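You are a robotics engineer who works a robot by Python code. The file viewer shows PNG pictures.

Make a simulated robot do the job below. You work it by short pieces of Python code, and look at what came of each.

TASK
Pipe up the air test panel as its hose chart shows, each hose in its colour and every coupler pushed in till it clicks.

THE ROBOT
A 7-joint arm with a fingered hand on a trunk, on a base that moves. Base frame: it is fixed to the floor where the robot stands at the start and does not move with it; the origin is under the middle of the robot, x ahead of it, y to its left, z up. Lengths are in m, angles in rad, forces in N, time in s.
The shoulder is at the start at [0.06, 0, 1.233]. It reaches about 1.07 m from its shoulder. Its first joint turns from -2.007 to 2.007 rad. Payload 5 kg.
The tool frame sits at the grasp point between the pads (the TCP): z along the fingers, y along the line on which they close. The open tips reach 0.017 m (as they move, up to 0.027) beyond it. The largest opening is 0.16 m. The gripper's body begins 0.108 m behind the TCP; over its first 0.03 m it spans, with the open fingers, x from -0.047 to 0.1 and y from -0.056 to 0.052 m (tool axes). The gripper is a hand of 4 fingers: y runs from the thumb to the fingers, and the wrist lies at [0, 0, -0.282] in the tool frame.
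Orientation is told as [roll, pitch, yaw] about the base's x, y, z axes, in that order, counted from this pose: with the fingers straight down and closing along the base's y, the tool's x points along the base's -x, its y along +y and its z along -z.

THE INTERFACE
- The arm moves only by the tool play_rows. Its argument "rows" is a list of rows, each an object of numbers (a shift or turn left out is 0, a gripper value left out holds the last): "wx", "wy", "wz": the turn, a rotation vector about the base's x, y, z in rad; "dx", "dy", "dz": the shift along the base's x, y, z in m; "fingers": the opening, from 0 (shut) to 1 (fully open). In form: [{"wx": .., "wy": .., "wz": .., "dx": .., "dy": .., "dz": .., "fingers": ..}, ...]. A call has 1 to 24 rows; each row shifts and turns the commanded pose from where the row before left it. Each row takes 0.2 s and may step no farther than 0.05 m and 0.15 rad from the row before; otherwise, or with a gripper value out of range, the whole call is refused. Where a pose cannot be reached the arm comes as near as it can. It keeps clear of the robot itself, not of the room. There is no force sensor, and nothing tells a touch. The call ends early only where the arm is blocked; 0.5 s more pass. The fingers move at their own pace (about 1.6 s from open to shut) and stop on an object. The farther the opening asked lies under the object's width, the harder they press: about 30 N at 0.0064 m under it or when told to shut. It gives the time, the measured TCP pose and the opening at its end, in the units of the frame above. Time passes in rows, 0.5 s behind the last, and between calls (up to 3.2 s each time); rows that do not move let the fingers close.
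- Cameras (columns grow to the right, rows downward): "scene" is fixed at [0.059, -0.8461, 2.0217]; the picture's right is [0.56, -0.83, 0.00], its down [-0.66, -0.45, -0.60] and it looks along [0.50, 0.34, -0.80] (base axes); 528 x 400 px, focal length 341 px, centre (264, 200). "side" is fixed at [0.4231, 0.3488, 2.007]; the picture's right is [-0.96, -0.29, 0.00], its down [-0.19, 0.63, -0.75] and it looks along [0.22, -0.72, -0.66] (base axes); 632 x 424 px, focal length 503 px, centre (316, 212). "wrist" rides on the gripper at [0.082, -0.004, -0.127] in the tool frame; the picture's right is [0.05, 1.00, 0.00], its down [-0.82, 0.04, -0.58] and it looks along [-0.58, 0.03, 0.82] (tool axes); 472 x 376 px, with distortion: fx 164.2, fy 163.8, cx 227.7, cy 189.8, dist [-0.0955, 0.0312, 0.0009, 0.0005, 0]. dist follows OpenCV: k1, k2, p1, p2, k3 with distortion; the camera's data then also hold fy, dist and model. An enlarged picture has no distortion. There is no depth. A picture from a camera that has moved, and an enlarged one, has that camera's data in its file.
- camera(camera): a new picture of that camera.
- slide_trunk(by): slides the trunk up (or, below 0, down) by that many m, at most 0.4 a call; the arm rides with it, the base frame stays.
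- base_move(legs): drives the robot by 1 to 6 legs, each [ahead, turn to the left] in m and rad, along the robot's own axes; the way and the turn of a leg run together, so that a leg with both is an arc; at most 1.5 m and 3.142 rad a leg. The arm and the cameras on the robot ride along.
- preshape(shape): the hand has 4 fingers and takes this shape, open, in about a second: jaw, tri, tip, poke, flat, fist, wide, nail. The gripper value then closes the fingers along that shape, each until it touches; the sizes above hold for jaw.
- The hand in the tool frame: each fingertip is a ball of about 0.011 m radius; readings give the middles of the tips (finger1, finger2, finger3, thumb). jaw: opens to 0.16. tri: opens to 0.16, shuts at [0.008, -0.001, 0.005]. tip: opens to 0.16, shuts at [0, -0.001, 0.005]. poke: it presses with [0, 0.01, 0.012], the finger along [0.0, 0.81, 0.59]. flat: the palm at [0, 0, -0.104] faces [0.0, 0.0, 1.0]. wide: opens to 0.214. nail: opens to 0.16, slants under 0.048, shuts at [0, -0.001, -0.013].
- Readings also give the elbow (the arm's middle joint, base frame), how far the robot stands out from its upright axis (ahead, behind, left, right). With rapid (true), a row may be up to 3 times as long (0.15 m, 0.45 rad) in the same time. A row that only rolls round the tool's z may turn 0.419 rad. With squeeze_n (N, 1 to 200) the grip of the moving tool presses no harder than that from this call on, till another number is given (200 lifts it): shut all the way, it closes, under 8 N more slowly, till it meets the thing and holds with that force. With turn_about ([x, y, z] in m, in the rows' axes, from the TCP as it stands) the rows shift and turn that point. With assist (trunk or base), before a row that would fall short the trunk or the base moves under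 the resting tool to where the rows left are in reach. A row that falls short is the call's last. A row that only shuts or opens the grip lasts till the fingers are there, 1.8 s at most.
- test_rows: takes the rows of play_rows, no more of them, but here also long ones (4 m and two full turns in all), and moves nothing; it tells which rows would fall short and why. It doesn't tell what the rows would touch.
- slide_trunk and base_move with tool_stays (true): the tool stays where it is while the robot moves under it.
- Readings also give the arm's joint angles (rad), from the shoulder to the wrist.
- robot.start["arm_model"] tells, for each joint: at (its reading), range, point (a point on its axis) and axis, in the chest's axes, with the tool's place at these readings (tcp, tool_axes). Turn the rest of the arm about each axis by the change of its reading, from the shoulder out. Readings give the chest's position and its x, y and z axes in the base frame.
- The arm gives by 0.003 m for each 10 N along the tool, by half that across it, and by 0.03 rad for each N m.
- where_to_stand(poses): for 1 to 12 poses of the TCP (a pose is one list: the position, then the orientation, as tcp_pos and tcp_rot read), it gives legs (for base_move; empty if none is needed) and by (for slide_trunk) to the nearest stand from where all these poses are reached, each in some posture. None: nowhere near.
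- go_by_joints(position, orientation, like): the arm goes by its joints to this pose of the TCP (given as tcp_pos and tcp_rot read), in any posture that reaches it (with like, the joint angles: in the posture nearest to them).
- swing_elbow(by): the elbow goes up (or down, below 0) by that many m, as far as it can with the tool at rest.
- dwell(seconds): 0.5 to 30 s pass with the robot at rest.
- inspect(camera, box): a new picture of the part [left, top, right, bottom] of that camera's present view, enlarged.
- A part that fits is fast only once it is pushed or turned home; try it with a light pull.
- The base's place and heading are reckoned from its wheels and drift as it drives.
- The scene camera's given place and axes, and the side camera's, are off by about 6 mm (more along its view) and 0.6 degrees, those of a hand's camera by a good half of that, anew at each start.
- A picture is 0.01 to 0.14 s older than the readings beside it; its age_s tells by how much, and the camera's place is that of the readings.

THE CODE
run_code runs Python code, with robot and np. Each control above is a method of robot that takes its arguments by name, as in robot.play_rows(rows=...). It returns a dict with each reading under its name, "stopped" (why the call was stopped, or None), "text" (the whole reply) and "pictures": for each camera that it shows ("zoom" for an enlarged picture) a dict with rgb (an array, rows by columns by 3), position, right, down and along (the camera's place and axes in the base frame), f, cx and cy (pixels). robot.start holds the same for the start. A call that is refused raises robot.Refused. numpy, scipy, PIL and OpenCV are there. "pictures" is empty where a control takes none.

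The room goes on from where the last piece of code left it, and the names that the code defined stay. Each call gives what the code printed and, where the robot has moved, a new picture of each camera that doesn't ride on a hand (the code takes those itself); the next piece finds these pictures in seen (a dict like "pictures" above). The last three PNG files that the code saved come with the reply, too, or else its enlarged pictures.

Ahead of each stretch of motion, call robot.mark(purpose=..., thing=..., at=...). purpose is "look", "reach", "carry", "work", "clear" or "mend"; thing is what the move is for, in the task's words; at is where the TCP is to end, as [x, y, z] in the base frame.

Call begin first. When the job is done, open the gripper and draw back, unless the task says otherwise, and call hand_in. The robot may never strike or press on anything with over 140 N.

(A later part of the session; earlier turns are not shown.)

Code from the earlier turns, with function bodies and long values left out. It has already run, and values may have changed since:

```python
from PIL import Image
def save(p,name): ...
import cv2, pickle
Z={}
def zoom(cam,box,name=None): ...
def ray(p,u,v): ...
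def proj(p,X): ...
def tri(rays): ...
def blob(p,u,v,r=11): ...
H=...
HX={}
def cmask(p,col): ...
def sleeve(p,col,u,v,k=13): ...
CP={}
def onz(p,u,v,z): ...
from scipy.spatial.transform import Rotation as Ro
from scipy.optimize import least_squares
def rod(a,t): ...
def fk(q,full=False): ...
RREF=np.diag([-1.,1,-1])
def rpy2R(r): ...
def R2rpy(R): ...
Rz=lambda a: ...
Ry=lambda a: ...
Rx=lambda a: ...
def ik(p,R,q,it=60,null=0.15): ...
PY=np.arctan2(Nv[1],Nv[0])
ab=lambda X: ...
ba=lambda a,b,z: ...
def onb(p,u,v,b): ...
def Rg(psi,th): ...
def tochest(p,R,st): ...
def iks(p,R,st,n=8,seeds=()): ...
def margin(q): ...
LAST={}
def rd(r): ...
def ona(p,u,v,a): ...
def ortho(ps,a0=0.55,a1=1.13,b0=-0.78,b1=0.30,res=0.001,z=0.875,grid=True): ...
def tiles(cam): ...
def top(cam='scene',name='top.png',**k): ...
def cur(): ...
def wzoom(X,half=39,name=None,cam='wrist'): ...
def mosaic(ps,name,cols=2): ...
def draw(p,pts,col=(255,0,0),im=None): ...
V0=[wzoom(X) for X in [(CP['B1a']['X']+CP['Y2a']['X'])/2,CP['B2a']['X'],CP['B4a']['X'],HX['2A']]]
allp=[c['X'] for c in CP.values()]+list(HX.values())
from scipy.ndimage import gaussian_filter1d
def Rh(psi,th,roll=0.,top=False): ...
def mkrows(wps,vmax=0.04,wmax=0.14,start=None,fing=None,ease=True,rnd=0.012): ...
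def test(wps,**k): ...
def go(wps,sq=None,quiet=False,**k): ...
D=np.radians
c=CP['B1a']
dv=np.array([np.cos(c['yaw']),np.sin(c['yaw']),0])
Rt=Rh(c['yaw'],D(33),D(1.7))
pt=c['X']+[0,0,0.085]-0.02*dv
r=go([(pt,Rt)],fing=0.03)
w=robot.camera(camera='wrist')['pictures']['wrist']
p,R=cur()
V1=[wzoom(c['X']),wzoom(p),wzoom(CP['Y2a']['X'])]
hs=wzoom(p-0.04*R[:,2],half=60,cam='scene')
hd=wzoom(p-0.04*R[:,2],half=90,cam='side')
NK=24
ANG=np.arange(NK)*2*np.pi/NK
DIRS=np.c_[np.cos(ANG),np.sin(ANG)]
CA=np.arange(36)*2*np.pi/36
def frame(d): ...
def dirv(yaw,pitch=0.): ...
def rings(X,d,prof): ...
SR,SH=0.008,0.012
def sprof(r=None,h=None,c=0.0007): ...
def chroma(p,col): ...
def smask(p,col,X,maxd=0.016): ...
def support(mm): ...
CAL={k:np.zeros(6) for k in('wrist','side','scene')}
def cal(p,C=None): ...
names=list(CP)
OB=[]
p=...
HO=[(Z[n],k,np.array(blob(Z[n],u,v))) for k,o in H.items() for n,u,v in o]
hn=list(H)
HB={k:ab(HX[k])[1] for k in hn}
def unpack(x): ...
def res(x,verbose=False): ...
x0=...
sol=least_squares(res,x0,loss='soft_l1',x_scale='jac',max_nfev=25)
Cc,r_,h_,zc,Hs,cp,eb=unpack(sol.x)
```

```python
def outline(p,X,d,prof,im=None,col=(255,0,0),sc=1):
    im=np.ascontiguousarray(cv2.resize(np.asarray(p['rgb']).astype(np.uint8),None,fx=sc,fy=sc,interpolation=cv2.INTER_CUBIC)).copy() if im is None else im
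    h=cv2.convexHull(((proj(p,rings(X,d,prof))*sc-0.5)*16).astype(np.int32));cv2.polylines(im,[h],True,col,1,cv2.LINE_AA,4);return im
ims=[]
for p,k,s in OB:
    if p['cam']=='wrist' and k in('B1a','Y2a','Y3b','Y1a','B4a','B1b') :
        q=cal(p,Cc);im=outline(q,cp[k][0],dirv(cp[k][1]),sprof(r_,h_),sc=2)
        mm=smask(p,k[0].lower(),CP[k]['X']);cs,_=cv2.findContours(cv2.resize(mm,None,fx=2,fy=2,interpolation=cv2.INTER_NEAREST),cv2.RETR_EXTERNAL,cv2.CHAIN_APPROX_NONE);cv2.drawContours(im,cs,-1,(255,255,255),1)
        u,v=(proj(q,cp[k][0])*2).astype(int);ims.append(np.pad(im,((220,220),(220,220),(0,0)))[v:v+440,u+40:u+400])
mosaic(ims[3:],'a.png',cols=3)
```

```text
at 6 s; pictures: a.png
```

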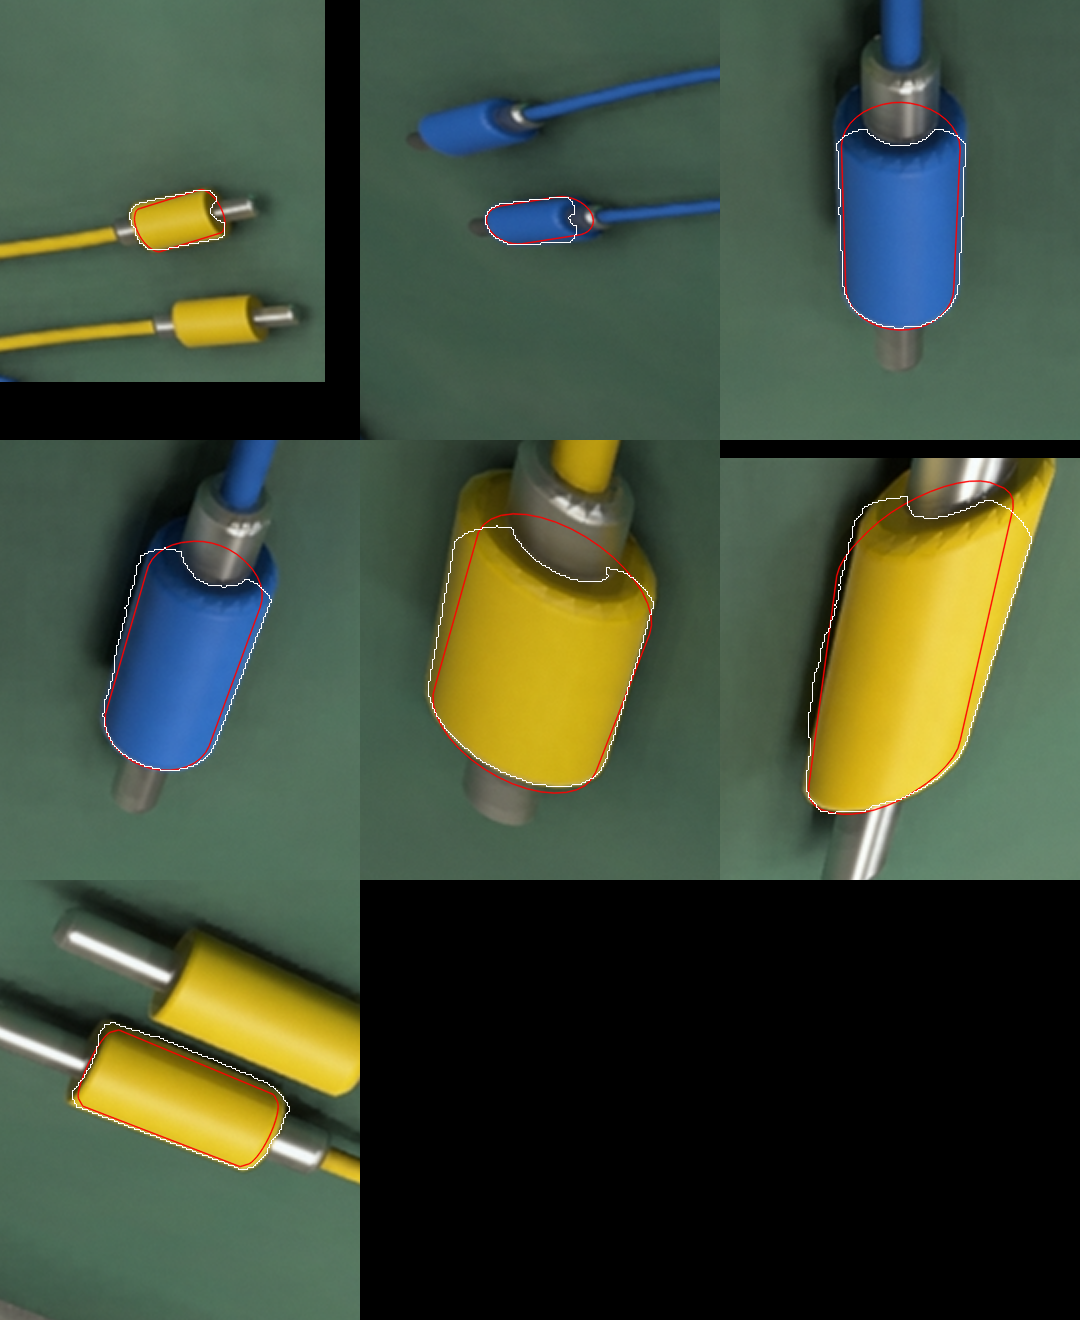

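```python
from scipy.ndimage import map_coordinates
SR,SH=0.007,0.012;PINR,PINL,TR,TL=0.003,0.012,0.004,0.008
def hullpts(p,X,d,prof): return cv2.convexHull(proj(p,rings(X,d,prof)).astype(np.float32))[:,0,:].astype(float)
def edges(p,col,X,d,W,occ=(),n=90,g=None):
    if g is None:
        if ('g'+col) not in p: p['g'+col]=chroma(p,col)
        g=p['g'+col]
    h=hullpts(p,X,d,sprof());seg=np.roll(h,-1,0)-h;L=np.linalg.norm(seg,axis=1);cs=np.r_[0,np.cumsum(L)]
    s=(np.arange(n)+.5)/n*cs[-1];i=np.searchsorted(cs,s)-1;P=h[i]+seg[i]*((s-cs[i])/L[i])[:,None]
    Nn=np.c_[seg[i,1],-seg[i,0]]/L[i][:,None];Nn*=np.sign(((P-h.mean(0))*Nn).sum(1))[:,None]
    v=X-np.array(p['position']);cosv=v@d/np.linalg.norm(v);oc=list(occ)
    if cosv>-0.15: oc.append(hullpts(p,X,d,[(-SH,TR+.0007),(-SH-TL-.006,TR+.0007)]))
    if cosv<0.15: oc.append(hullpts(p,X,d,[(SH,PINR+.0007),(SH+PINL,PINR+.0007)]))
    t=np.arange(-W,W+.01,0.5);E=[];NN=[];Hh,Ww=g.shape
    for a,b in zip(P,Nn):
        if any(cv2.pointPolygonTest(o.astype(np.float32),(float(a[0]),float(a[1])),False)>0 for o in oc): continue
        xy=a+t[:,None]*b
        if xy.min()<1 or xy[:,0].max()>Ww-1 or xy[:,1].max()>Hh-1: continue
        val=map_coordinates(g,[xy[:,1]-.5,xy[:,0]-.5],order=1);gr=np.gradient(gaussian_filter1d(val,1.5))
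        j=np.argmin(gr)
        if j<2 or j>len(t)-3: continue
        hi=val[max(j-7,0):j+1].max();lo=val[j:j+8].min()
        if hi-lo<0.08 or hi<(0.13 if col=='b' else 0.21): continue
        y0,y1,y2=gr[j-1:j+2];off=0.5*(y0-y2)/(y0-2*y1+y2+1e-12)
        E.append(a+(t[j]+0.5*off)*b);NN.append(b)
    return np.array(E).reshape(-1,2),np.array(NN).reshape(-1,2)
def eres(p,X,d,E,Nn,prof=None): return (proj(p,rings(X,d,prof or sprof()))@Nn.T).max(0)-(E*Nn).sum(1)
def ppm(p,X): return p['f']/((X-np.array(p['position']))@np.array(p['along']))
x=sol.x.copy();x[18:20]=SR,SH;x[92:95]=0
for it,Wm in enumerate((0.004,0.002,0.0015)):
    C,r,h,zc,Hs,cp,eb=unpack(x);SR,SH=r,h;OE=[]
    for p,k,s in OB:
        q=cal(p,C);E,Nn=edges(q,k[0].lower(),cp[k][0],dirv(cp[k][1]),max(3,Wm*ppm(q,cp[k][0])),n=48);OE.append((p,k,E,Nn))
    def res2(x,verbose=False):
        C,r,h,zc,Hs,cp,eb=unpack(x);o=[];cache={};rg={k:rings(cp[k][0],dirv(cp[k][1]),sprof(r,h)) for k in names}
        def cc(p):
            if id(p) not in cache: cache[id(p)]=cal(p,C)
            return cache[id(p)]
        for p,k,E,Nn in OE:
            e=(proj(cc(p),rg[k])@Nn.T).max(0)-(E*Nn).sum(1)+eb[p['cam']];o.append(e/2.5)
            if verbose and (p['cam']=='wrist' or np.sqrt((e**2).mean())>1): print(p['cam'],k,len(e),np.round(np.sqrt((e**2).mean()),2),np.round(2*e@Nn/len(e),1),round(e.mean(),1))
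        for p,k,uv in HO:
            e=proj(cc(p),Hs[k])-uv;o.append(e/.7)
            if verbose and np.abs(e).max()>1: print(p['cam'],k,e)
        for k,sp,sr in(('wrist',0.002,0.004),('side',0.005,0.007),('scene',0.005,0.007)): o.append(C[k][:3]/sp);o.append(C[k][3:]/sr)
        o.append(x[92:95]/0.5)
        return np.concatenate(o)
    sol=least_squares(res2,x,loss='soft_l1',x_scale='jac',max_nfev=12);x=sol.x
res2(x,True);Cc,r_,h_,zc,Hs,cp,eb=unpack(x);print(Cc,r_,h_,zc,eb,x[21:26])
cov=np.linalg.inv(sol.jac.T@sol.jac);print('sd',np.sqrt(np.diag(cov))[:26])
```

```text
side Y1a 41 1.0 [0.1 0.5] 0.2
wrist Y1b 41 0.39 [0.3 0.3] -0.1
wrist Y2a 41 0.64 [-0.7  0.3] -0.4
wrist Y2b 41 0.44 [-0.2  0.1] -0.0
wrist B1a 44 0.45 [0.2 0.2] 0.2
wrist B1b 38 0.42 [0.1 0.3] 0.2
wrist Y3a 43 0.43 [0.2 0.4] 0.0
wrist Y3b 43 0.43 [0.2 0.1] 0.0
wrist B2a 42 0.33 [-0.1 -0.2] -0.0
wrist B2b 42 0.48 [-0.4 -0.4] 0.0
wrist B4a 41 0.4 [ 0.1 -0.2] 0.1
wrist B4b 41 0.48 [ 0.  -0.2] 0.1
wrist B5a 40 0.27 [ 0.1 -0.2] -0.0
wrist B5b 41 0.26 [-0.1 -0. ] -0.0
wrist B1a 41 0.62 [-0.2 -0.2] 0.3
wrist B1b 41 1.23 [-0.  -0.2] -0.2
wrist Y2a 39 0.98 [0.1 0.9] 0.4
wrist Y3a 42 1.22 [-0.1 -0.2] 0.0
wrist Y3b 39 2.03 [-0.4 -0.3] 0.0
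wrist Y1a 39 1.22 [-0.3  0.1] -0.2
wrist Y1b 43 1.28 [ 0.1 -0.7] -0.0
{'wrist': array([ 0.0007,  0.    , -0.0011, -0.0021,  0.0012,  0.0006]), 'side': array([-0.0015,  0.0028,  0.008 ,  0.0006, -0.0021,  0.002 ]), 'scene': array([ 0.003 , -0.0124,  0.0052, -0.0115, -0.0006, -0.0081])} 0.0069278449790633415 0.01204155749527649 0.8706740380974097 {'wrist': np.float64(0.2311933530921009), 'side': np.float64(0.15925046162242334), 'scene': np.float64(0.06758877815585078)} [ 0.9662 -0.3002  1.0674  0.948   0.0001]
sd [0.0009 0.0016 0.0015 0.001  0.0012 0.0015 0.0018 0.0023 0.0029 0.0009 0.0017 0.0014 0.0031 0.0019 0.0042 0.0009 0.002  0.0017 0.0001 0.0001 0.0019 0.0007
 0.0019 0.0018 0.0019 0.0003]
at 6 s; pictures: none, as the robot has not moved
```

```python
SR,SH=0.007,0.012
CAL.update(Cc)
PY=x[22];Nv=dirv(PY);Lv=np.cross([0,0,1],Nv);HX.update(Hs);ZC=zc
for k in names: CP[k]['X']=cp[k][0];CP[k]['yaw']=cp[k][1]
for k in names: print(k,ab(CP[k]['X']),round(np.degrees(CP[k]['yaw']-PY),1))
print({k:np.round(ab(v),4).tolist() for k,v in HX.items()})
def tips():
    p,R=cur();return np.array([p+R@np.array(t) for t in LAST['fingertips']])
def ballhull(p,X,r):
    v=X-np.array(p['position']);d,e1,e2=frame(v);return proj(p,X+r*(np.cos(CA)[:,None]*e1+np.sin(CA)[:,None]*e2))
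def drawballs(p,im,sc=1,r=0.011):
    for X in tips():
        h=ballhull(p,X,r)
        if np.abs(h).max()<5000: cv2.polylines(im,[((h*sc-.5)*16).astype(np.int32)],True,(0,255,255),1,cv2.LINE_AA,4)
    return im
p,R=cur();q=cal(wzoom(p,half=70));im=cv2.resize(q['rgb'],None,fx=2,fy=2,interpolation=cv2.INTER_CUBIC)
im=np.clip((im/255.)**0.6*255,0,255).astype(np.uint8)
Image.fromarray(drawballs(q,im,2)).save('a.png')
q=cal(wzoom(p+0.04*R[:,1],half=52,cam='side'));im=cv2.resize(q['rgb'],None,fx=2,fy=2,interpolation=cv2.INTER_CUBIC)
Image.fromarray(drawballs(q,im,2)).save('b.png')
```

```text
Y1a [ 1.0815 -0.0088  0.8707] -71.9
Y1b [ 1.049  -0.018   0.8707] -72.1
Y2a [ 0.9651 -0.0896  0.8707] 24.5
Y2b [ 0.9505 -0.0595  0.8707] 25.8
B1a [ 0.8676 -0.0027  0.8707] 67.5
B1b [0.8351 0.0089 0.8707] 62.7
Y3a [ 0.755  -0.0469  0.8707] 89.8
Y3b [ 0.7245 -0.0477  0.8707] 96.7
B2a [ 0.666  -0.1138  0.8707] 124.7
B2b [ 0.6299 -0.1268  0.8707] 120.8
B3a [ 0.6671 -0.3667  0.8707] -114.6
B3b [ 0.6369 -0.3541  0.8707] -111.3
B4a [ 0.8172 -0.5392  0.8707] -87.6
B4b [ 0.7845 -0.5341  0.8707] -80.8
B5a [ 0.8939 -0.6857  0.8707] -12.9
B5b [ 0.8866 -0.7188  0.8707] -11.9
{'SUP': [0.9663, -0.1732, 1.0674], 'DOWN': [0.9663, -0.242, 1.0674], 'UP': [0.9663, -0.2928, 1.0674], 'PULL': [0.9663, -0.3596, 1.0674], 'OPEN': [0.9663, -0.4294, 1.0674], 'SHUT': [0.9663, -0.4841, 1.0674], 'PUSH': [0.9663, -0.5559, 1.0674], 'FREE': [0.9663, -0.6285, 1.0674], 'GRIP': [0.9663, -0.6863, 1.0674], 'P': [0.9662, -0.2202, 0.948], '1A': [0.9662, -0.2799, 0.948], '1B': [0.9662, -0.3296, 0.948], '2A': [0.9662, -0.3895, 0.948], '2B': [0.9662, -0.4393, 0.948], '3A': [0.9662, -0.4991, 0.948], '3B': [0.9662, -0.5489, 0.948], '4A': [0.9662, -0.6086, 0.948], '5A': [0.9662, -0.6683, 0.948]}
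at 6 s; pictures: a.png, b.png
```

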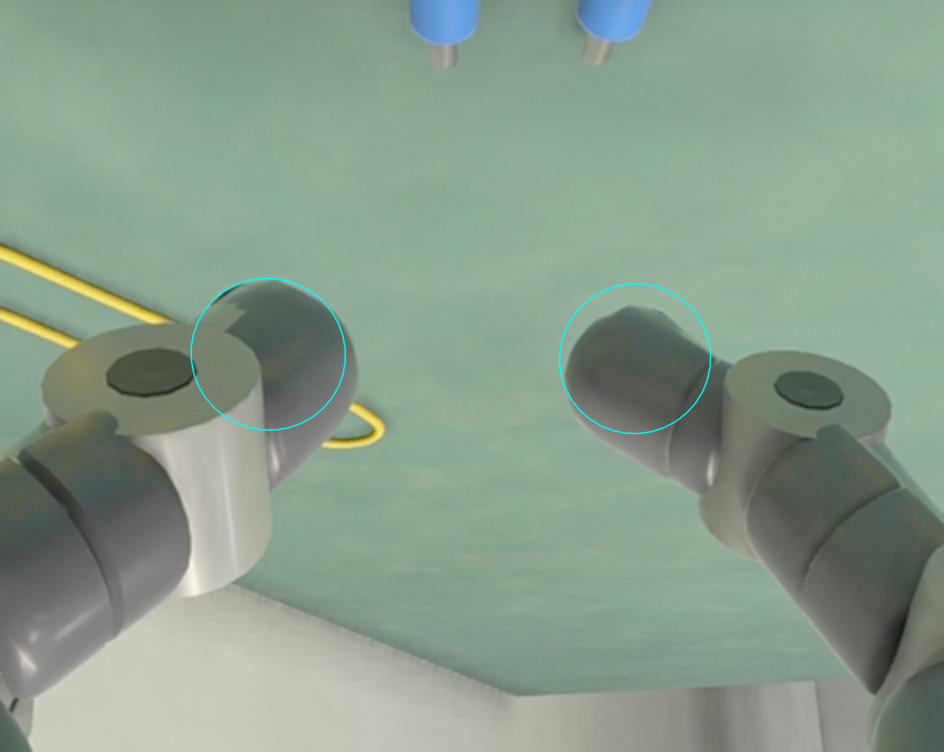

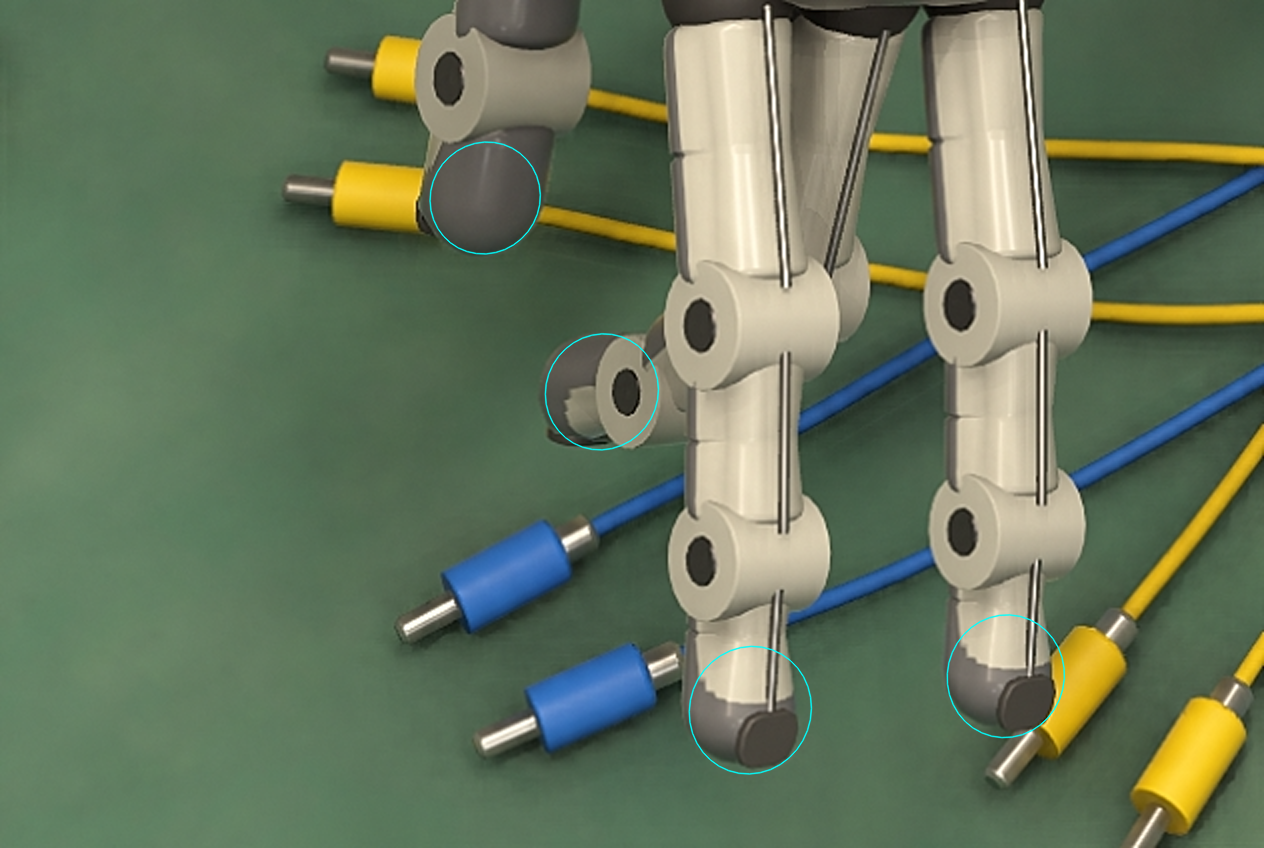

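```python
def fitc(ps,col,X,yaw,pitch=0.,zfix=None,pfix=True,Ws=(0.005,0.003,0.0015,0.001),occb=False,prior=None):
    """fit a sleeve to calibrated pictures"""
    x=np.r_[X,yaw,pitch].astype(float)
    for Wm in Ws:
        ob=[]
        for p in ps:
            oc=[ballhull(p,t,0.0115) for t in tips()[[1,3]] if np.linalg.norm(t-p['position'])<np.linalg.norm(x[:3]-p['position'])+0.008] if occb else []
            E,Nn=edges(p,col,x[:3],dirv(x[3],x[4]),max(3,Wm*ppm(p,x[:3])),occ=oc);ob.append((p,E,Nn))
        xs=x.copy()
        def f(y):
            o=[eres(p,y[:3],dirv(y[3],y[4]),E,Nn)+0.2 for p,E,Nn in ob if len(E)]
            o.append((y-xs)*np.array([30,30,30,1,1]))
            if zfix is not None: o.append([(y[2]-zfix)/0.00003])
            if pfix: o.append([y[4]/0.0005])
            if prior is not None: o.append(prior(y))
            return np.concatenate(o)
        s=least_squares(f,x,loss='soft_l1',f_scale=0.8,x_scale=[1e-3,1e-3,1e-3,.05,.05]);x=s.x
    e=np.concatenate([eres(p,x[:3],dirv(x[3],x[4]),E,Nn) for p,E,Nn in ob if len(E)])
    return x,len(e),float(np.median(np.abs(e)))
def show(p,x,sc=1,balls=False,im=None):
    d=dirv(x[3],x[4]);im=outline(p,x[:3],d,sprof(),sc=sc,im=im);outline(p,x[:3],d,[(SH,PINR),(SH+PINL,PINR)],im=im,col=(255,0,255),sc=sc);outline(p,x[:3],d,[(-SH,TR),(-SH-TL,TR)],im=im,col=(255,0,255),sc=sc)
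    return drawballs(p,im,sc) if balls else im
c=CP['B1a'];dv=dirv(c['yaw']);Rt=Rh(c['yaw'],D(33),D(1.0));lv=np.cross([0,0,1],dv)
PINCH=np.array([0,-0.0012,0.005])
A=c['X']-0.026*dv-0.001*lv;A[2]=ZC+0.0035+0.005
go([(A-Rt@PINCH+[0,0,0.02],Rt,0.03),(A-Rt@PINCH,Rt,0.012)],fing=0.021)
print(LAST['fingertips'])
wz=wzoom(c['X']+0.012*lv-0.005*dv,half=45);q=cal(wz)
xa,n,e=fitc([q],'b',c['X'],c['yaw']);print(ab(xa[:3]),np.degrees(xa[3]-PY),n,e)
xb,n,e=fitc([q],'b',CP['B1b']['X'],CP['B1b']['yaw']);print(ab(xb[:3]),np.degrees(xb[3]-PY),n,e)
Image.fromarray(show(q,xb,2,True,im=show(q,xa,2))).save('a.png')
q2=cal(wzoom(c['X']+0.05*lv,half=52,cam='side'));Image.fromarray(drawballs(q2,cv2.resize(q2['rgb'],None,fx=2,fy=2),2)).save('b.png')
```

```text
rows 6 t 7.8 at [ 0.8561 -0.0301  0.8819] err mm [-0.5 -0.9 -1.5] rot err [-0.     0.006 -0.003] w 0.0199 q [0.918, 1.292, 1.019, 1.702, -0.894, 0.752, -2.871]
[[0.0292, 0.1235, -0.0136], [-0.0001, 0.02, 0.007], [-0.0308, 0.1236, -0.014], [-0.0003, -0.0233, 0.0041]]
[ 0.8685 -0.0011  0.8671] 67.38887778650651 73 0.29322412371586637
[0.8347 0.008  0.8683] 59.72264191703489 4 0.14332586133834013
at 8 s; pictures: scene, side, a.png, b.png
```

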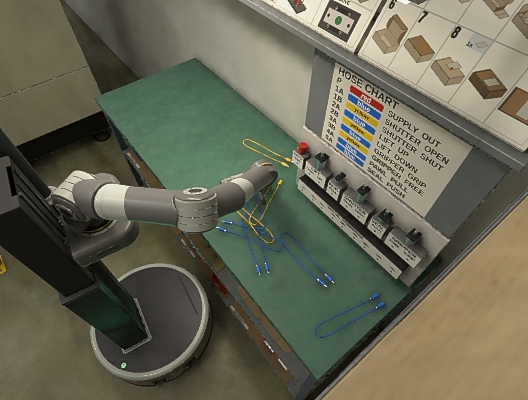

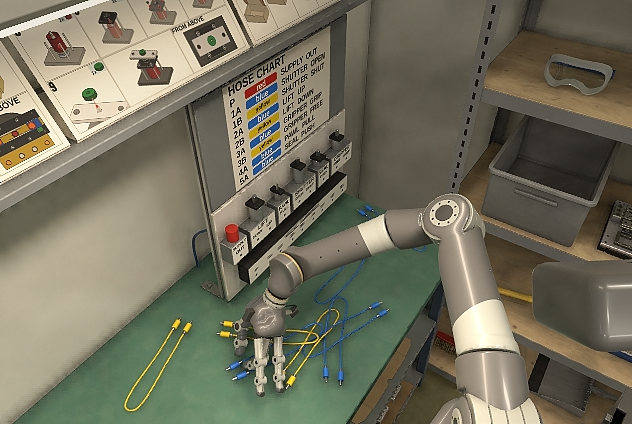

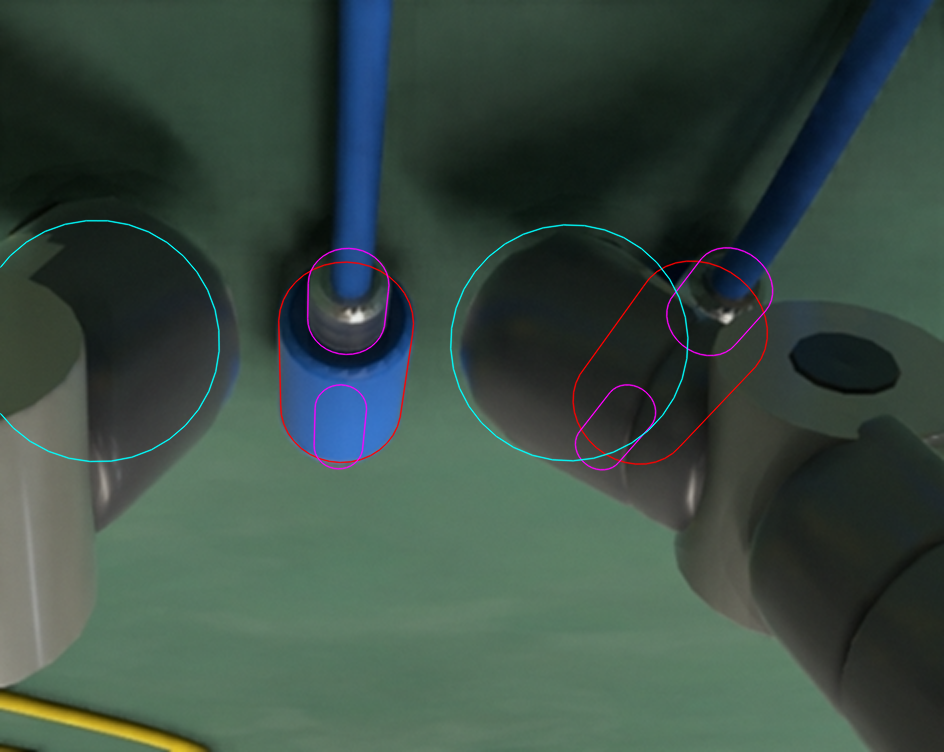

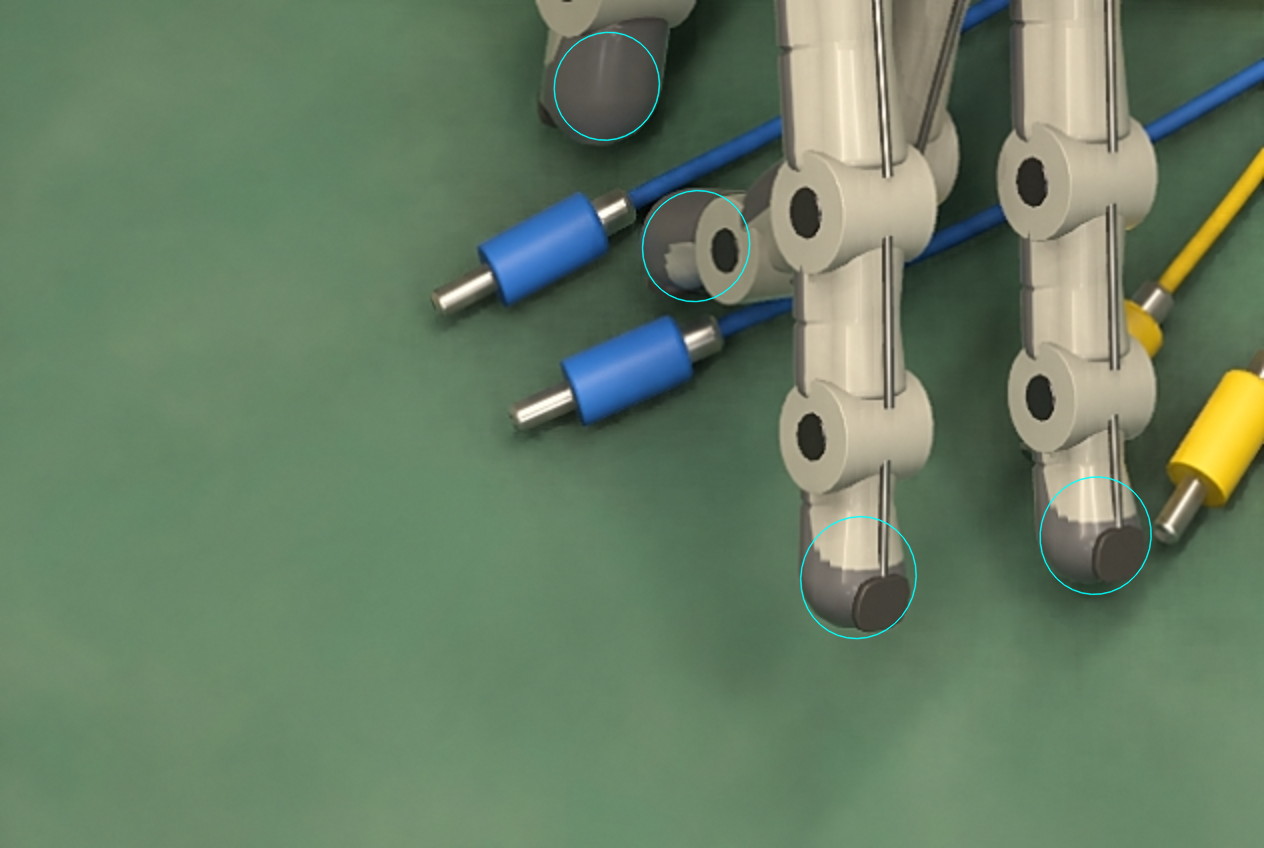

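```python
for p in [V0[0],V1[0],wz]:
    t,R=p['tcp'];M=np.array([p['right'],p['down'],p['along']]).T
    print(R.T@(p['position']-t),Ro.from_matrix(R.T@M).as_rotvec(),p['f'],p['cx'],p['cy'])
def fkw():
    p,R=fk(np.array(LAST['joint angles']));M=np.array(LAST['chest axes']).T
    return np.array(LAST['chest position'])+M@p,M@R
p,R=cur();pf,Rf=fkw();print('fk-tcp',pf-p,Ro.from_matrix(Rf@R.T).as_rotvec(),LAST['chest position'])
print('coupler in tool',R.T@(xa[:3]-p),'tips',tips())
xs,n,e=fitc([q2],'b',c['X'],c['yaw'],zfix=ZC);print('side only',ab(xs[:3]),n,e)
xs,n,e=fitc([q2,q],'b',c['X'],c['yaw']);print('both',ab(xs[:3]),n,e)
im=np.clip((cv2.resize(q['rgb'],None,fx=2,fy=2,interpolation=cv2.INTER_CUBIC)/255.)**0.45*255,0,255).astype(np.uint8)
Image.fromarray(drawballs(q,im,2)).save('a.png')
```

```text
[ 0.0801 -0.0035 -0.1254] [-0.4899 -0.4638  1.4673] 937.7 624.8 265.4
[ 0.0813 -0.0033 -0.1275] [-0.4916 -0.468   1.4686] 927.4 240.4 557.2
[ 0.0831 -0.0031 -0.1261] [-0.4889 -0.4675  1.4673] 849.1 186.6 216.4
fk-tcp [ 0.0011  0.0006 -0.0017] [ 0.0002 -0.0004  0.0001] [0.2079, -0.0452, 1.2327]
coupler in tool [-0.0185 -0.0006  0.0295] tips [[ 0.6936 -0.2272  0.8802]
 [ 0.7959 -0.266   0.8765]
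 [ 0.7263 -0.189   0.913 ]
 [ 0.8283 -0.2949  0.8781]]
side only [ 0.8677 -0.0028  0.8707] 82 0.08600769302131539
both [ 0.8677 -0.0036  0.8685] 155 1.4526566224124622
at 8 s; pictures: a.png
```

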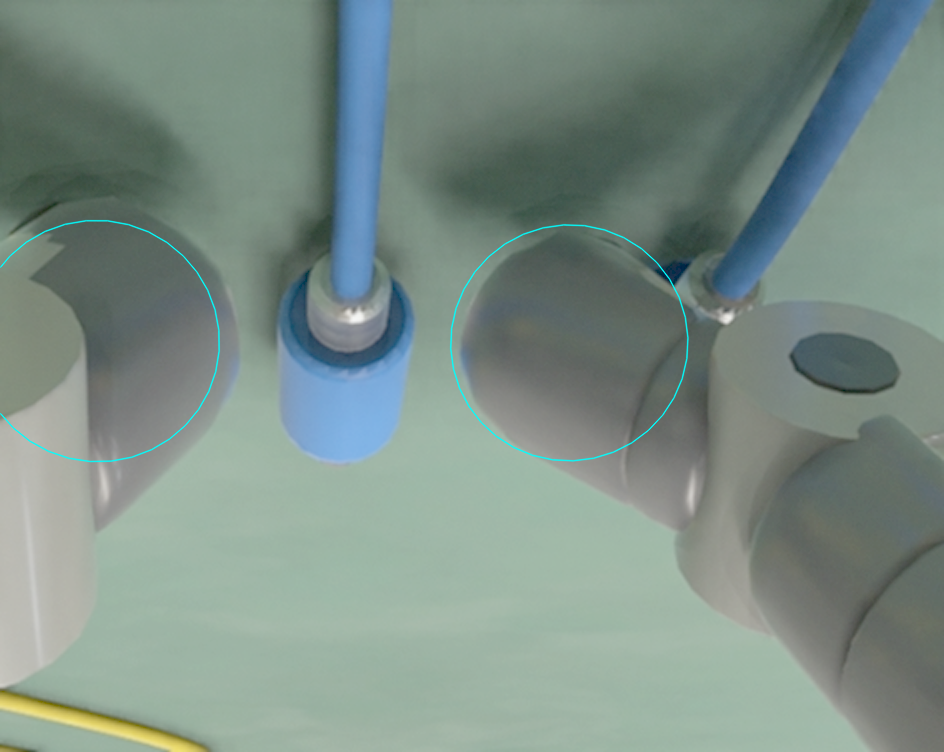

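```python
CAMP=np.array([0.0818,-0.0036,-0.1267]);CAMR=Ro.from_rotvec([-0.4901,-0.4664,1.4677]).as_matrix()
MS=[]
def rmean(Rs,w=None): return Ro.from_matrix(np.array(Rs)).mean(w).as_matrix()
ST={}
def sense(gain=0.5):
    """fuse the TCP reading and the wrist camera's pose reading"""
    w=robot.camera(camera='wrist')['pictures']['wrist'];p,R=cur()
    M=Ro.from_matrix(np.array([w['right'],w['down'],w['along']]).T).as_matrix();R2=M@CAMR.T;Rm=rmean([R,R2]);p2=np.array(w['position'])-Rm@CAMP
    MS.append(dict(p=p,R=R,pc=np.array(w['position']),M=M,q=np.array(LAST['joint angles']),ch=np.array(LAST['chest position']),cha=np.array(LAST['chest axes']),cmd=ST.get('cmd')))
    pm=(p+p2)/2;ST['meas']=(pm,Rm)
    if 'cmd' in ST and gain<1:
        pc,Rc=ST['cmd'];ST['dev']=(pm-pc,Ro.from_matrix(Rm@Rc.T).as_rotvec())
        if np.linalg.norm(pm-pc)>0.004 and gain>0: gain=1
        ST['cmd']=(pc+gain*(pm-pc),Ro.from_rotvec(gain*ST['dev'][1]).as_matrix()@Rc)
    else: ST['cmd']=(pm,Rm);ST['dev']=(np.zeros(3),np.zeros(3))
    ST['w']=w
def pose(): return ST['cmd']
def tips():
    p,R=pose();return np.array([p+R@np.array(t) for t in LAST['fingertips']])
def rigid(pz,P=None):
    p,R=P or pose();q=dict(pz);q['position']=p+R@CAMP;q['right'],q['down'],q['along']=(R@CAMR).T;q['cam']='wrist';q['P']=(p,R);return cal(q)
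def wz_(X,half=39): return rigid(wzoom(X,half))
def fz(X,half=52,cam='side'): return cal(wzoom(X,half,cam=cam))
def go(wps,sq=None,quiet=False,gain=0.35,pre=(),post=(),**k):
    rows,poses=mkrows(wps,start=pose(),**k);rows=list(pre)+rows+list(post);n=len(rows);nc=-(-n//24);per=-(-n//nc);ok=True
    for i in range(0,n,per):
        kw=dict(rows=rows[i:i+per])
        if sq is not None: kw['squeeze_n']=sq
        r=rd(robot.play_rows(**kw))
        if r.get('stopped'): print(r['text']);ok=False;break
    ST['cmd']=poses[-1];sense(gain if ok else 1)
    if not quiet: print('rows',n,'t',LAST['time'],'at',ab(pose()[0]),'dev mm',np.round(1000*ab(ST['dev'][0]),1),np.round(ST['dev'][1],3),'w',LAST['width'],'q',LAST['joint angles'])
    return ok
def grip(w,sq=None,gain=0.):
    kw=dict(rows=[dict(fingers=float(w/0.16))])
    if sq is not None: kw['squeeze_n']=sq
    rd(robot.play_rows(**kw));sense(gain);print('t',LAST['time'],'w',LAST['width'],LAST['fingertips'],'dev',np.round(1000*ab(ST['dev'][0]),1))
def test(wps,**k):
    rows,_=mkrows(wps,start=pose(),**k)
    if len(rows)>24:
        k=dict(k);k.update(vmax=0.08,wmax=0.28,ease=False);rows,_=mkrows([w[:2] for w in wps],start=pose(),**k)
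    r=robot.test_rows(rows=rows);print(len(rows),'rows:',r['text'].split('fingertips at')[0].strip());return r
def rel(x):
    """sleeve centre from the pinch: ahead along its axis, left, up; and its yaw, pitch"""
    p,R=pose();d,e1,e2=frame(dirv(x[3],x[4]));v=x[:3]-(p+R@PINCH)
    return np.round(1000*np.array([v@d,v@e1,v@e2]),1)
def bright(im,g=0.6): return np.clip((im/255.)**g*255,0,255).astype(np.uint8)
sense(1)
q=rigid(wz);xa,n,e=fitc([q],'b',xa[:3],xa[3]);print(ab(xa[:3]),rel(xa),n,e)
p,R=pose()
go([(p+0.006*dv-0.0015*lv+[0,0,-0.003],R,0.008),(p+0.0252*dv-0.0015*lv+[0,0,-0.0046],R,0.008)])
print(LAST['fingertips'])
q=wz_(xa[:3]+0.006*lv,45);xa,n,e=fitc([q],'b',xa[:3],xa[3],occb=True);print(ab(xa[:3]),np.degrees(xa[3]-PY),rel(xa),n,e)
Image.fromarray(bright(show(q,xa,2,True))).save('a.png')
q2=fz(c['X']+0.04*lv);Image.fromarray(drawballs(q2,cv2.resize(q2['rgb'],None,fx=2,fy=2),2)).save('b.png')
```

```text
[ 0.8686 -0.0009  0.8677] [29.4  0.6 -9.4] 73 0.22363896727821952
rows 5 t 9.3 at [ 0.8667 -0.0076  0.8779] dev mm [-0.2  0.2  3.3] [-0.004 -0.004 -0.002] w 0.0206 q [0.867, 1.29, 1.012, 1.693, -0.895, 0.721, -2.82]
[[0.0292, 0.1235, -0.0136], [-0.0001, 0.02, 0.007], [-0.0308, 0.1236, -0.014], [-0.0002, -0.0228, 0.003]]
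[ 0.8683 -0.0009  0.866 ] 67.31352383402896 [ 4.   2.2 -7.7] 74 0.34977268214980484
at 9 s; pictures: scene, side, a.png, b.png
```

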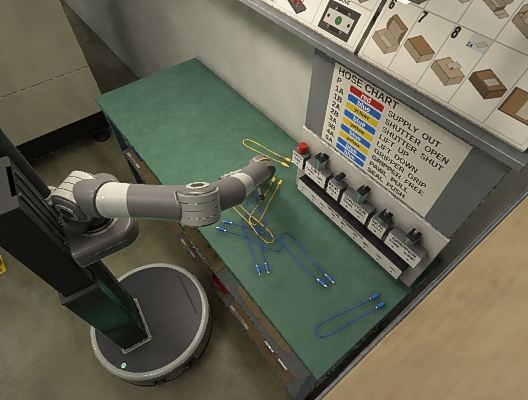

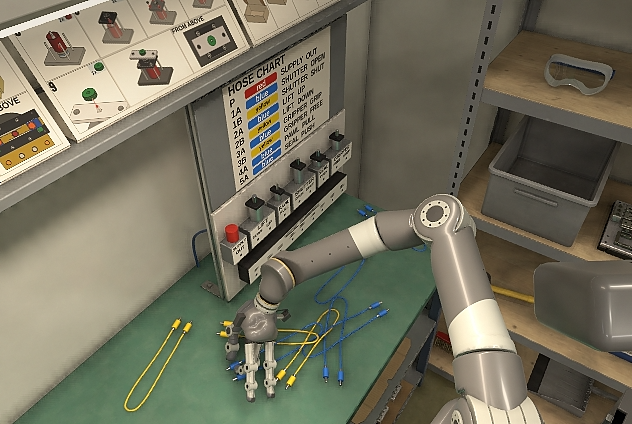

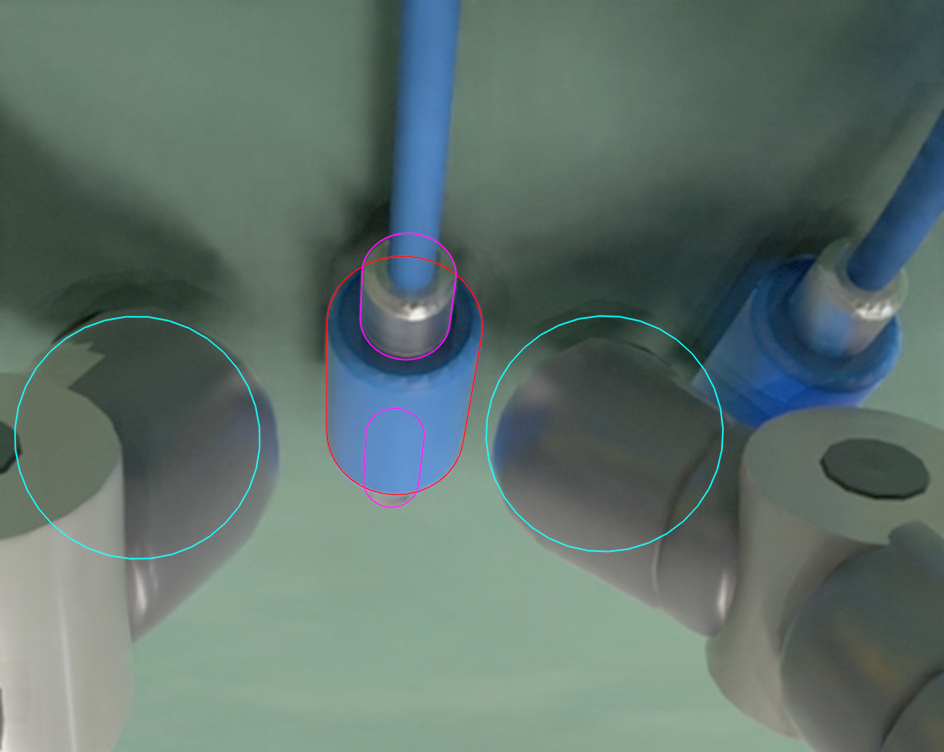

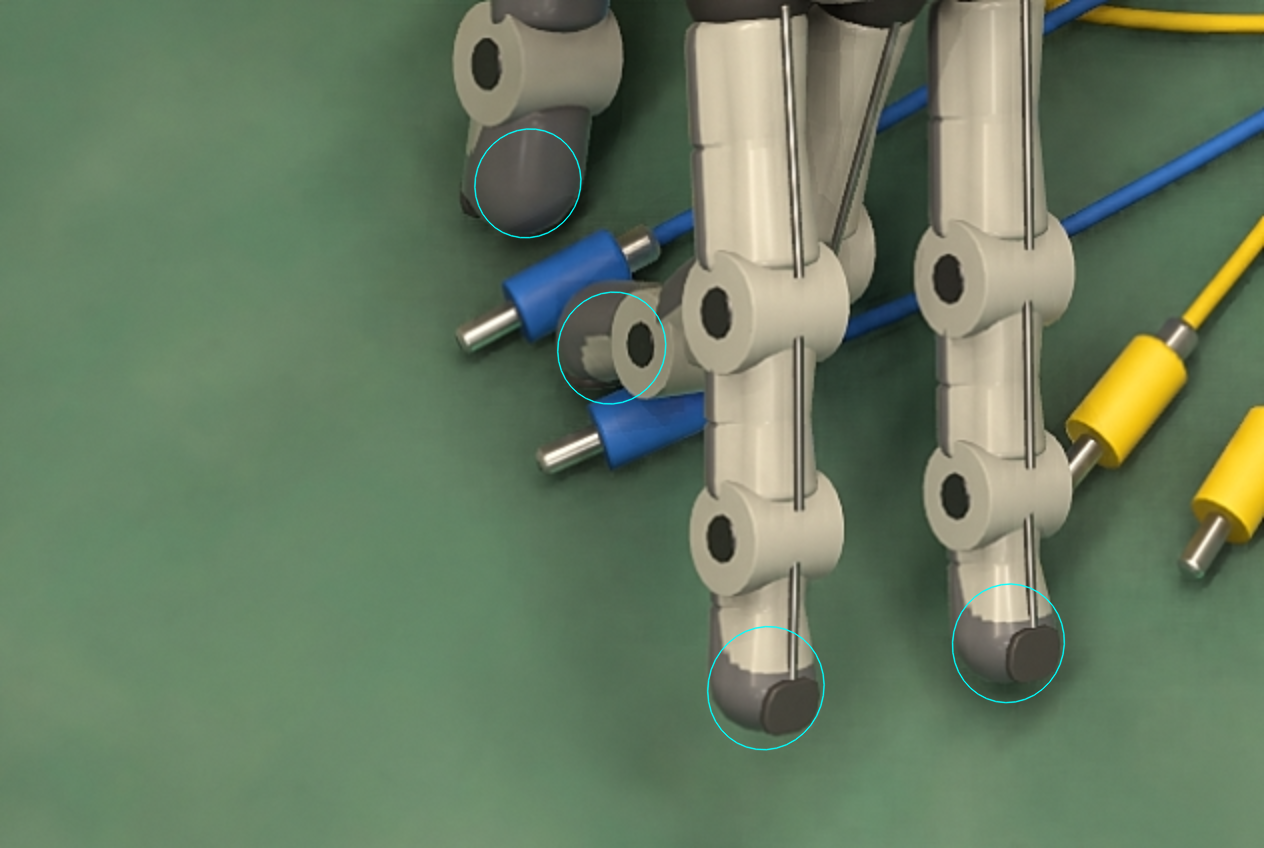

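```python
p,R=pose();ST['cmd']=(p-np.array([0,0,0.35*0.0033]),R)
grip(0.0,sq=20)
q=wz_(xa[:3],39);xg,n,e=fitc([q],'b',xa[:3],xa[3],occb=True,pfix=False);print(ab(xg[:3]),np.degrees(xg[3]-PY),np.degrees(xg[4]),rel(xg),n,e)
Image.fromarray(bright(show(q,xg,2,True))).save('a.png')
q2=fz(c['X']+0.02*lv);Image.fromarray(cv2.resize(q2['rgb'],None,fx=2,fy=2)).save('b.png')
```

```text
t 10.6 w 0.0024 [[0.0299, 0.1187, -0.0112], [0.0001, 0.0079, 0.0066], [-0.0297, 0.1185, -0.0093], [-0.0007, -0.0151, 0.0044]] dev [0.8 0.9 2.6]
[ 0.871  -0.0047  0.8652] 66.6381201713466 -0.3553899461883502 [ 1.6 -1.8 -7.3] 17 0.2885204078555432
at 11 s; pictures: scene, side, a.png, b.png
```

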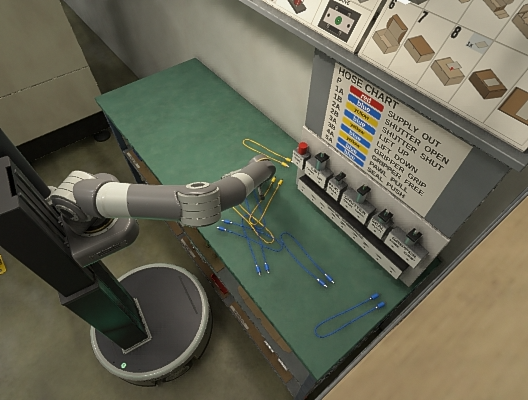

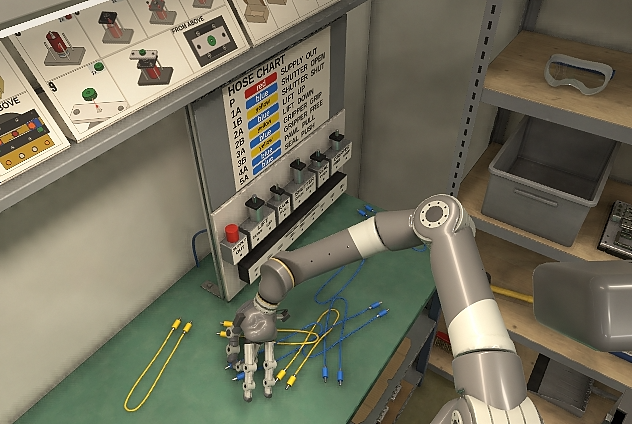

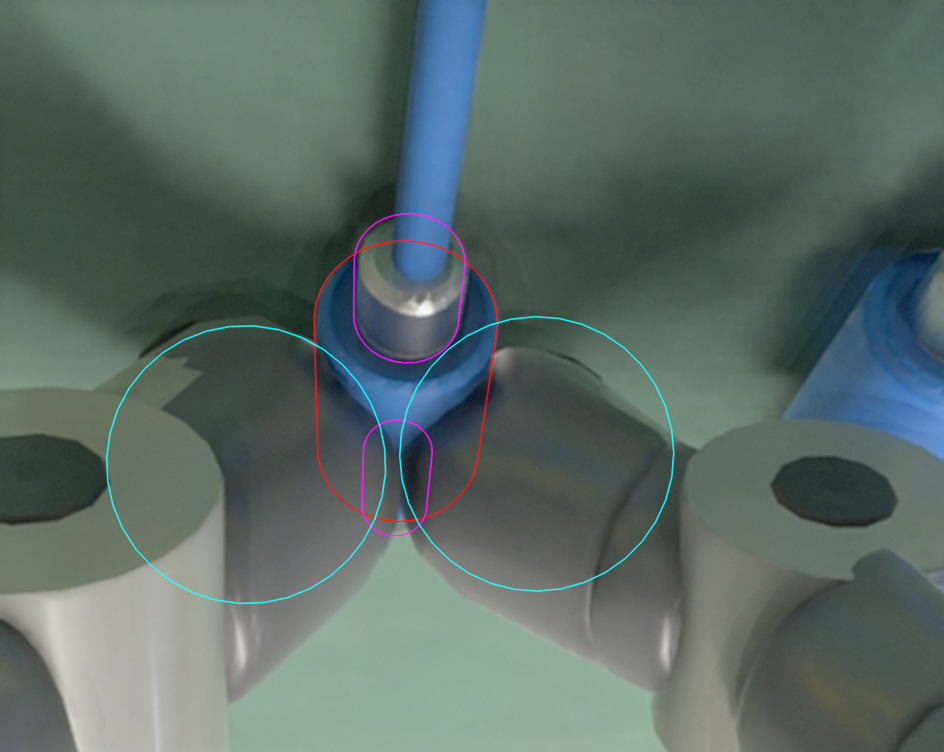

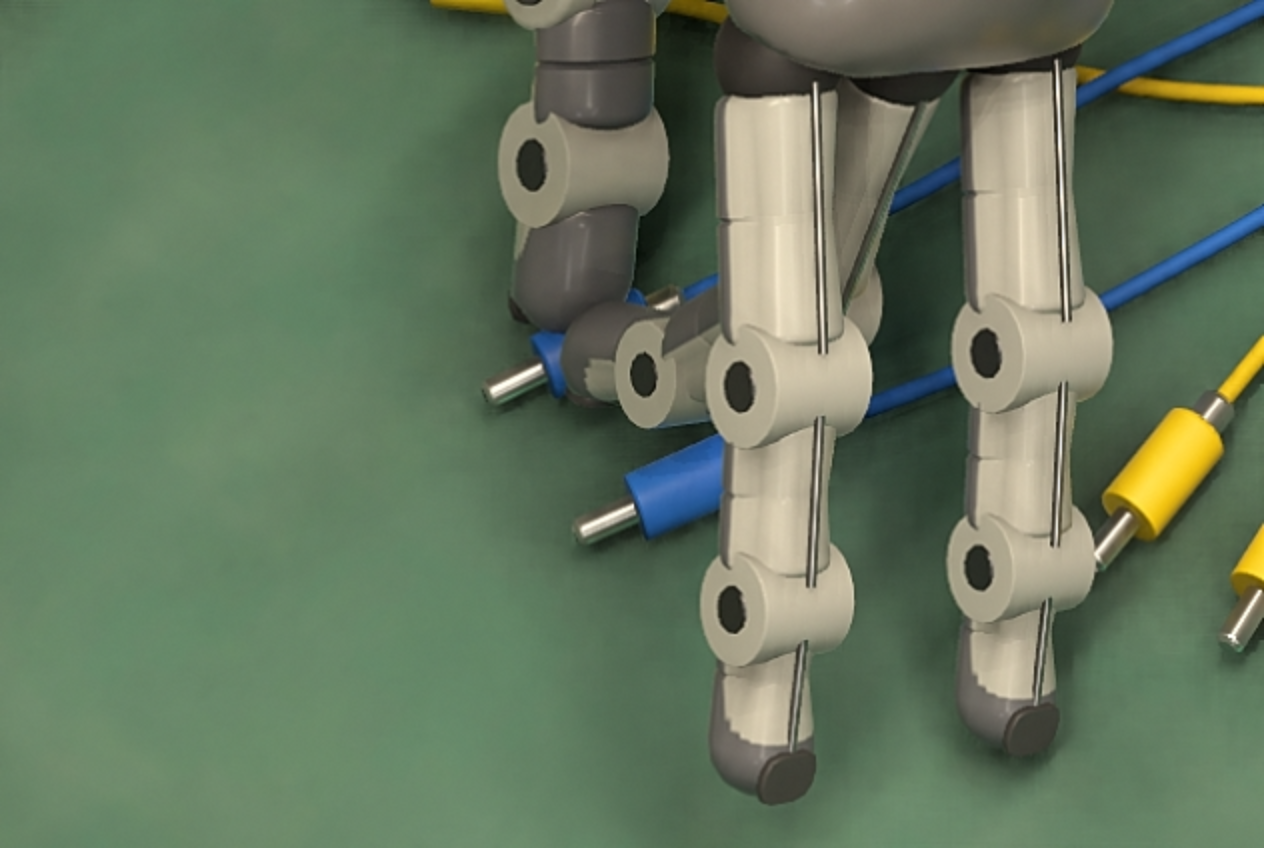

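```python
robot.mark(purpose='carry',thing='blue hose, coupler to 1A',at=[float(v) for v in HX['1A']-0.015*Nv])
p,R=pose()
go([(p+[0,0,0.02],R,0.007)])
print(LAST['fingertips'])
p,R=pose()
q=wz_(p,39);Image.fromarray(bright(cv2.resize(q['rgb'],None,fx=2,fy=2))).save('a.png')
q2=fz(c['X']+0.02*lv);Image.fromarray(cv2.resize(q2['rgb'],None,fx=2,fy=2)).save('b.png')
```

```text
rows 5 t 12.5 at [ 0.8667 -0.0072  0.8968] dev mm [-0.2  0.9  0. ] [0.    0.001 0.002] w 0.0002 q [0.874, 1.264, 1.033, 1.702, -0.883, 0.749, -2.822]
[[0.0301, 0.1051, -0.0013], [0.0006, 0.0046, 0.0055], [-0.0308, 0.1058, -0.001], [0.0001, -0.011, 0.0028]]
at 12 s; pictures: scene, side, a.png, b.png
```

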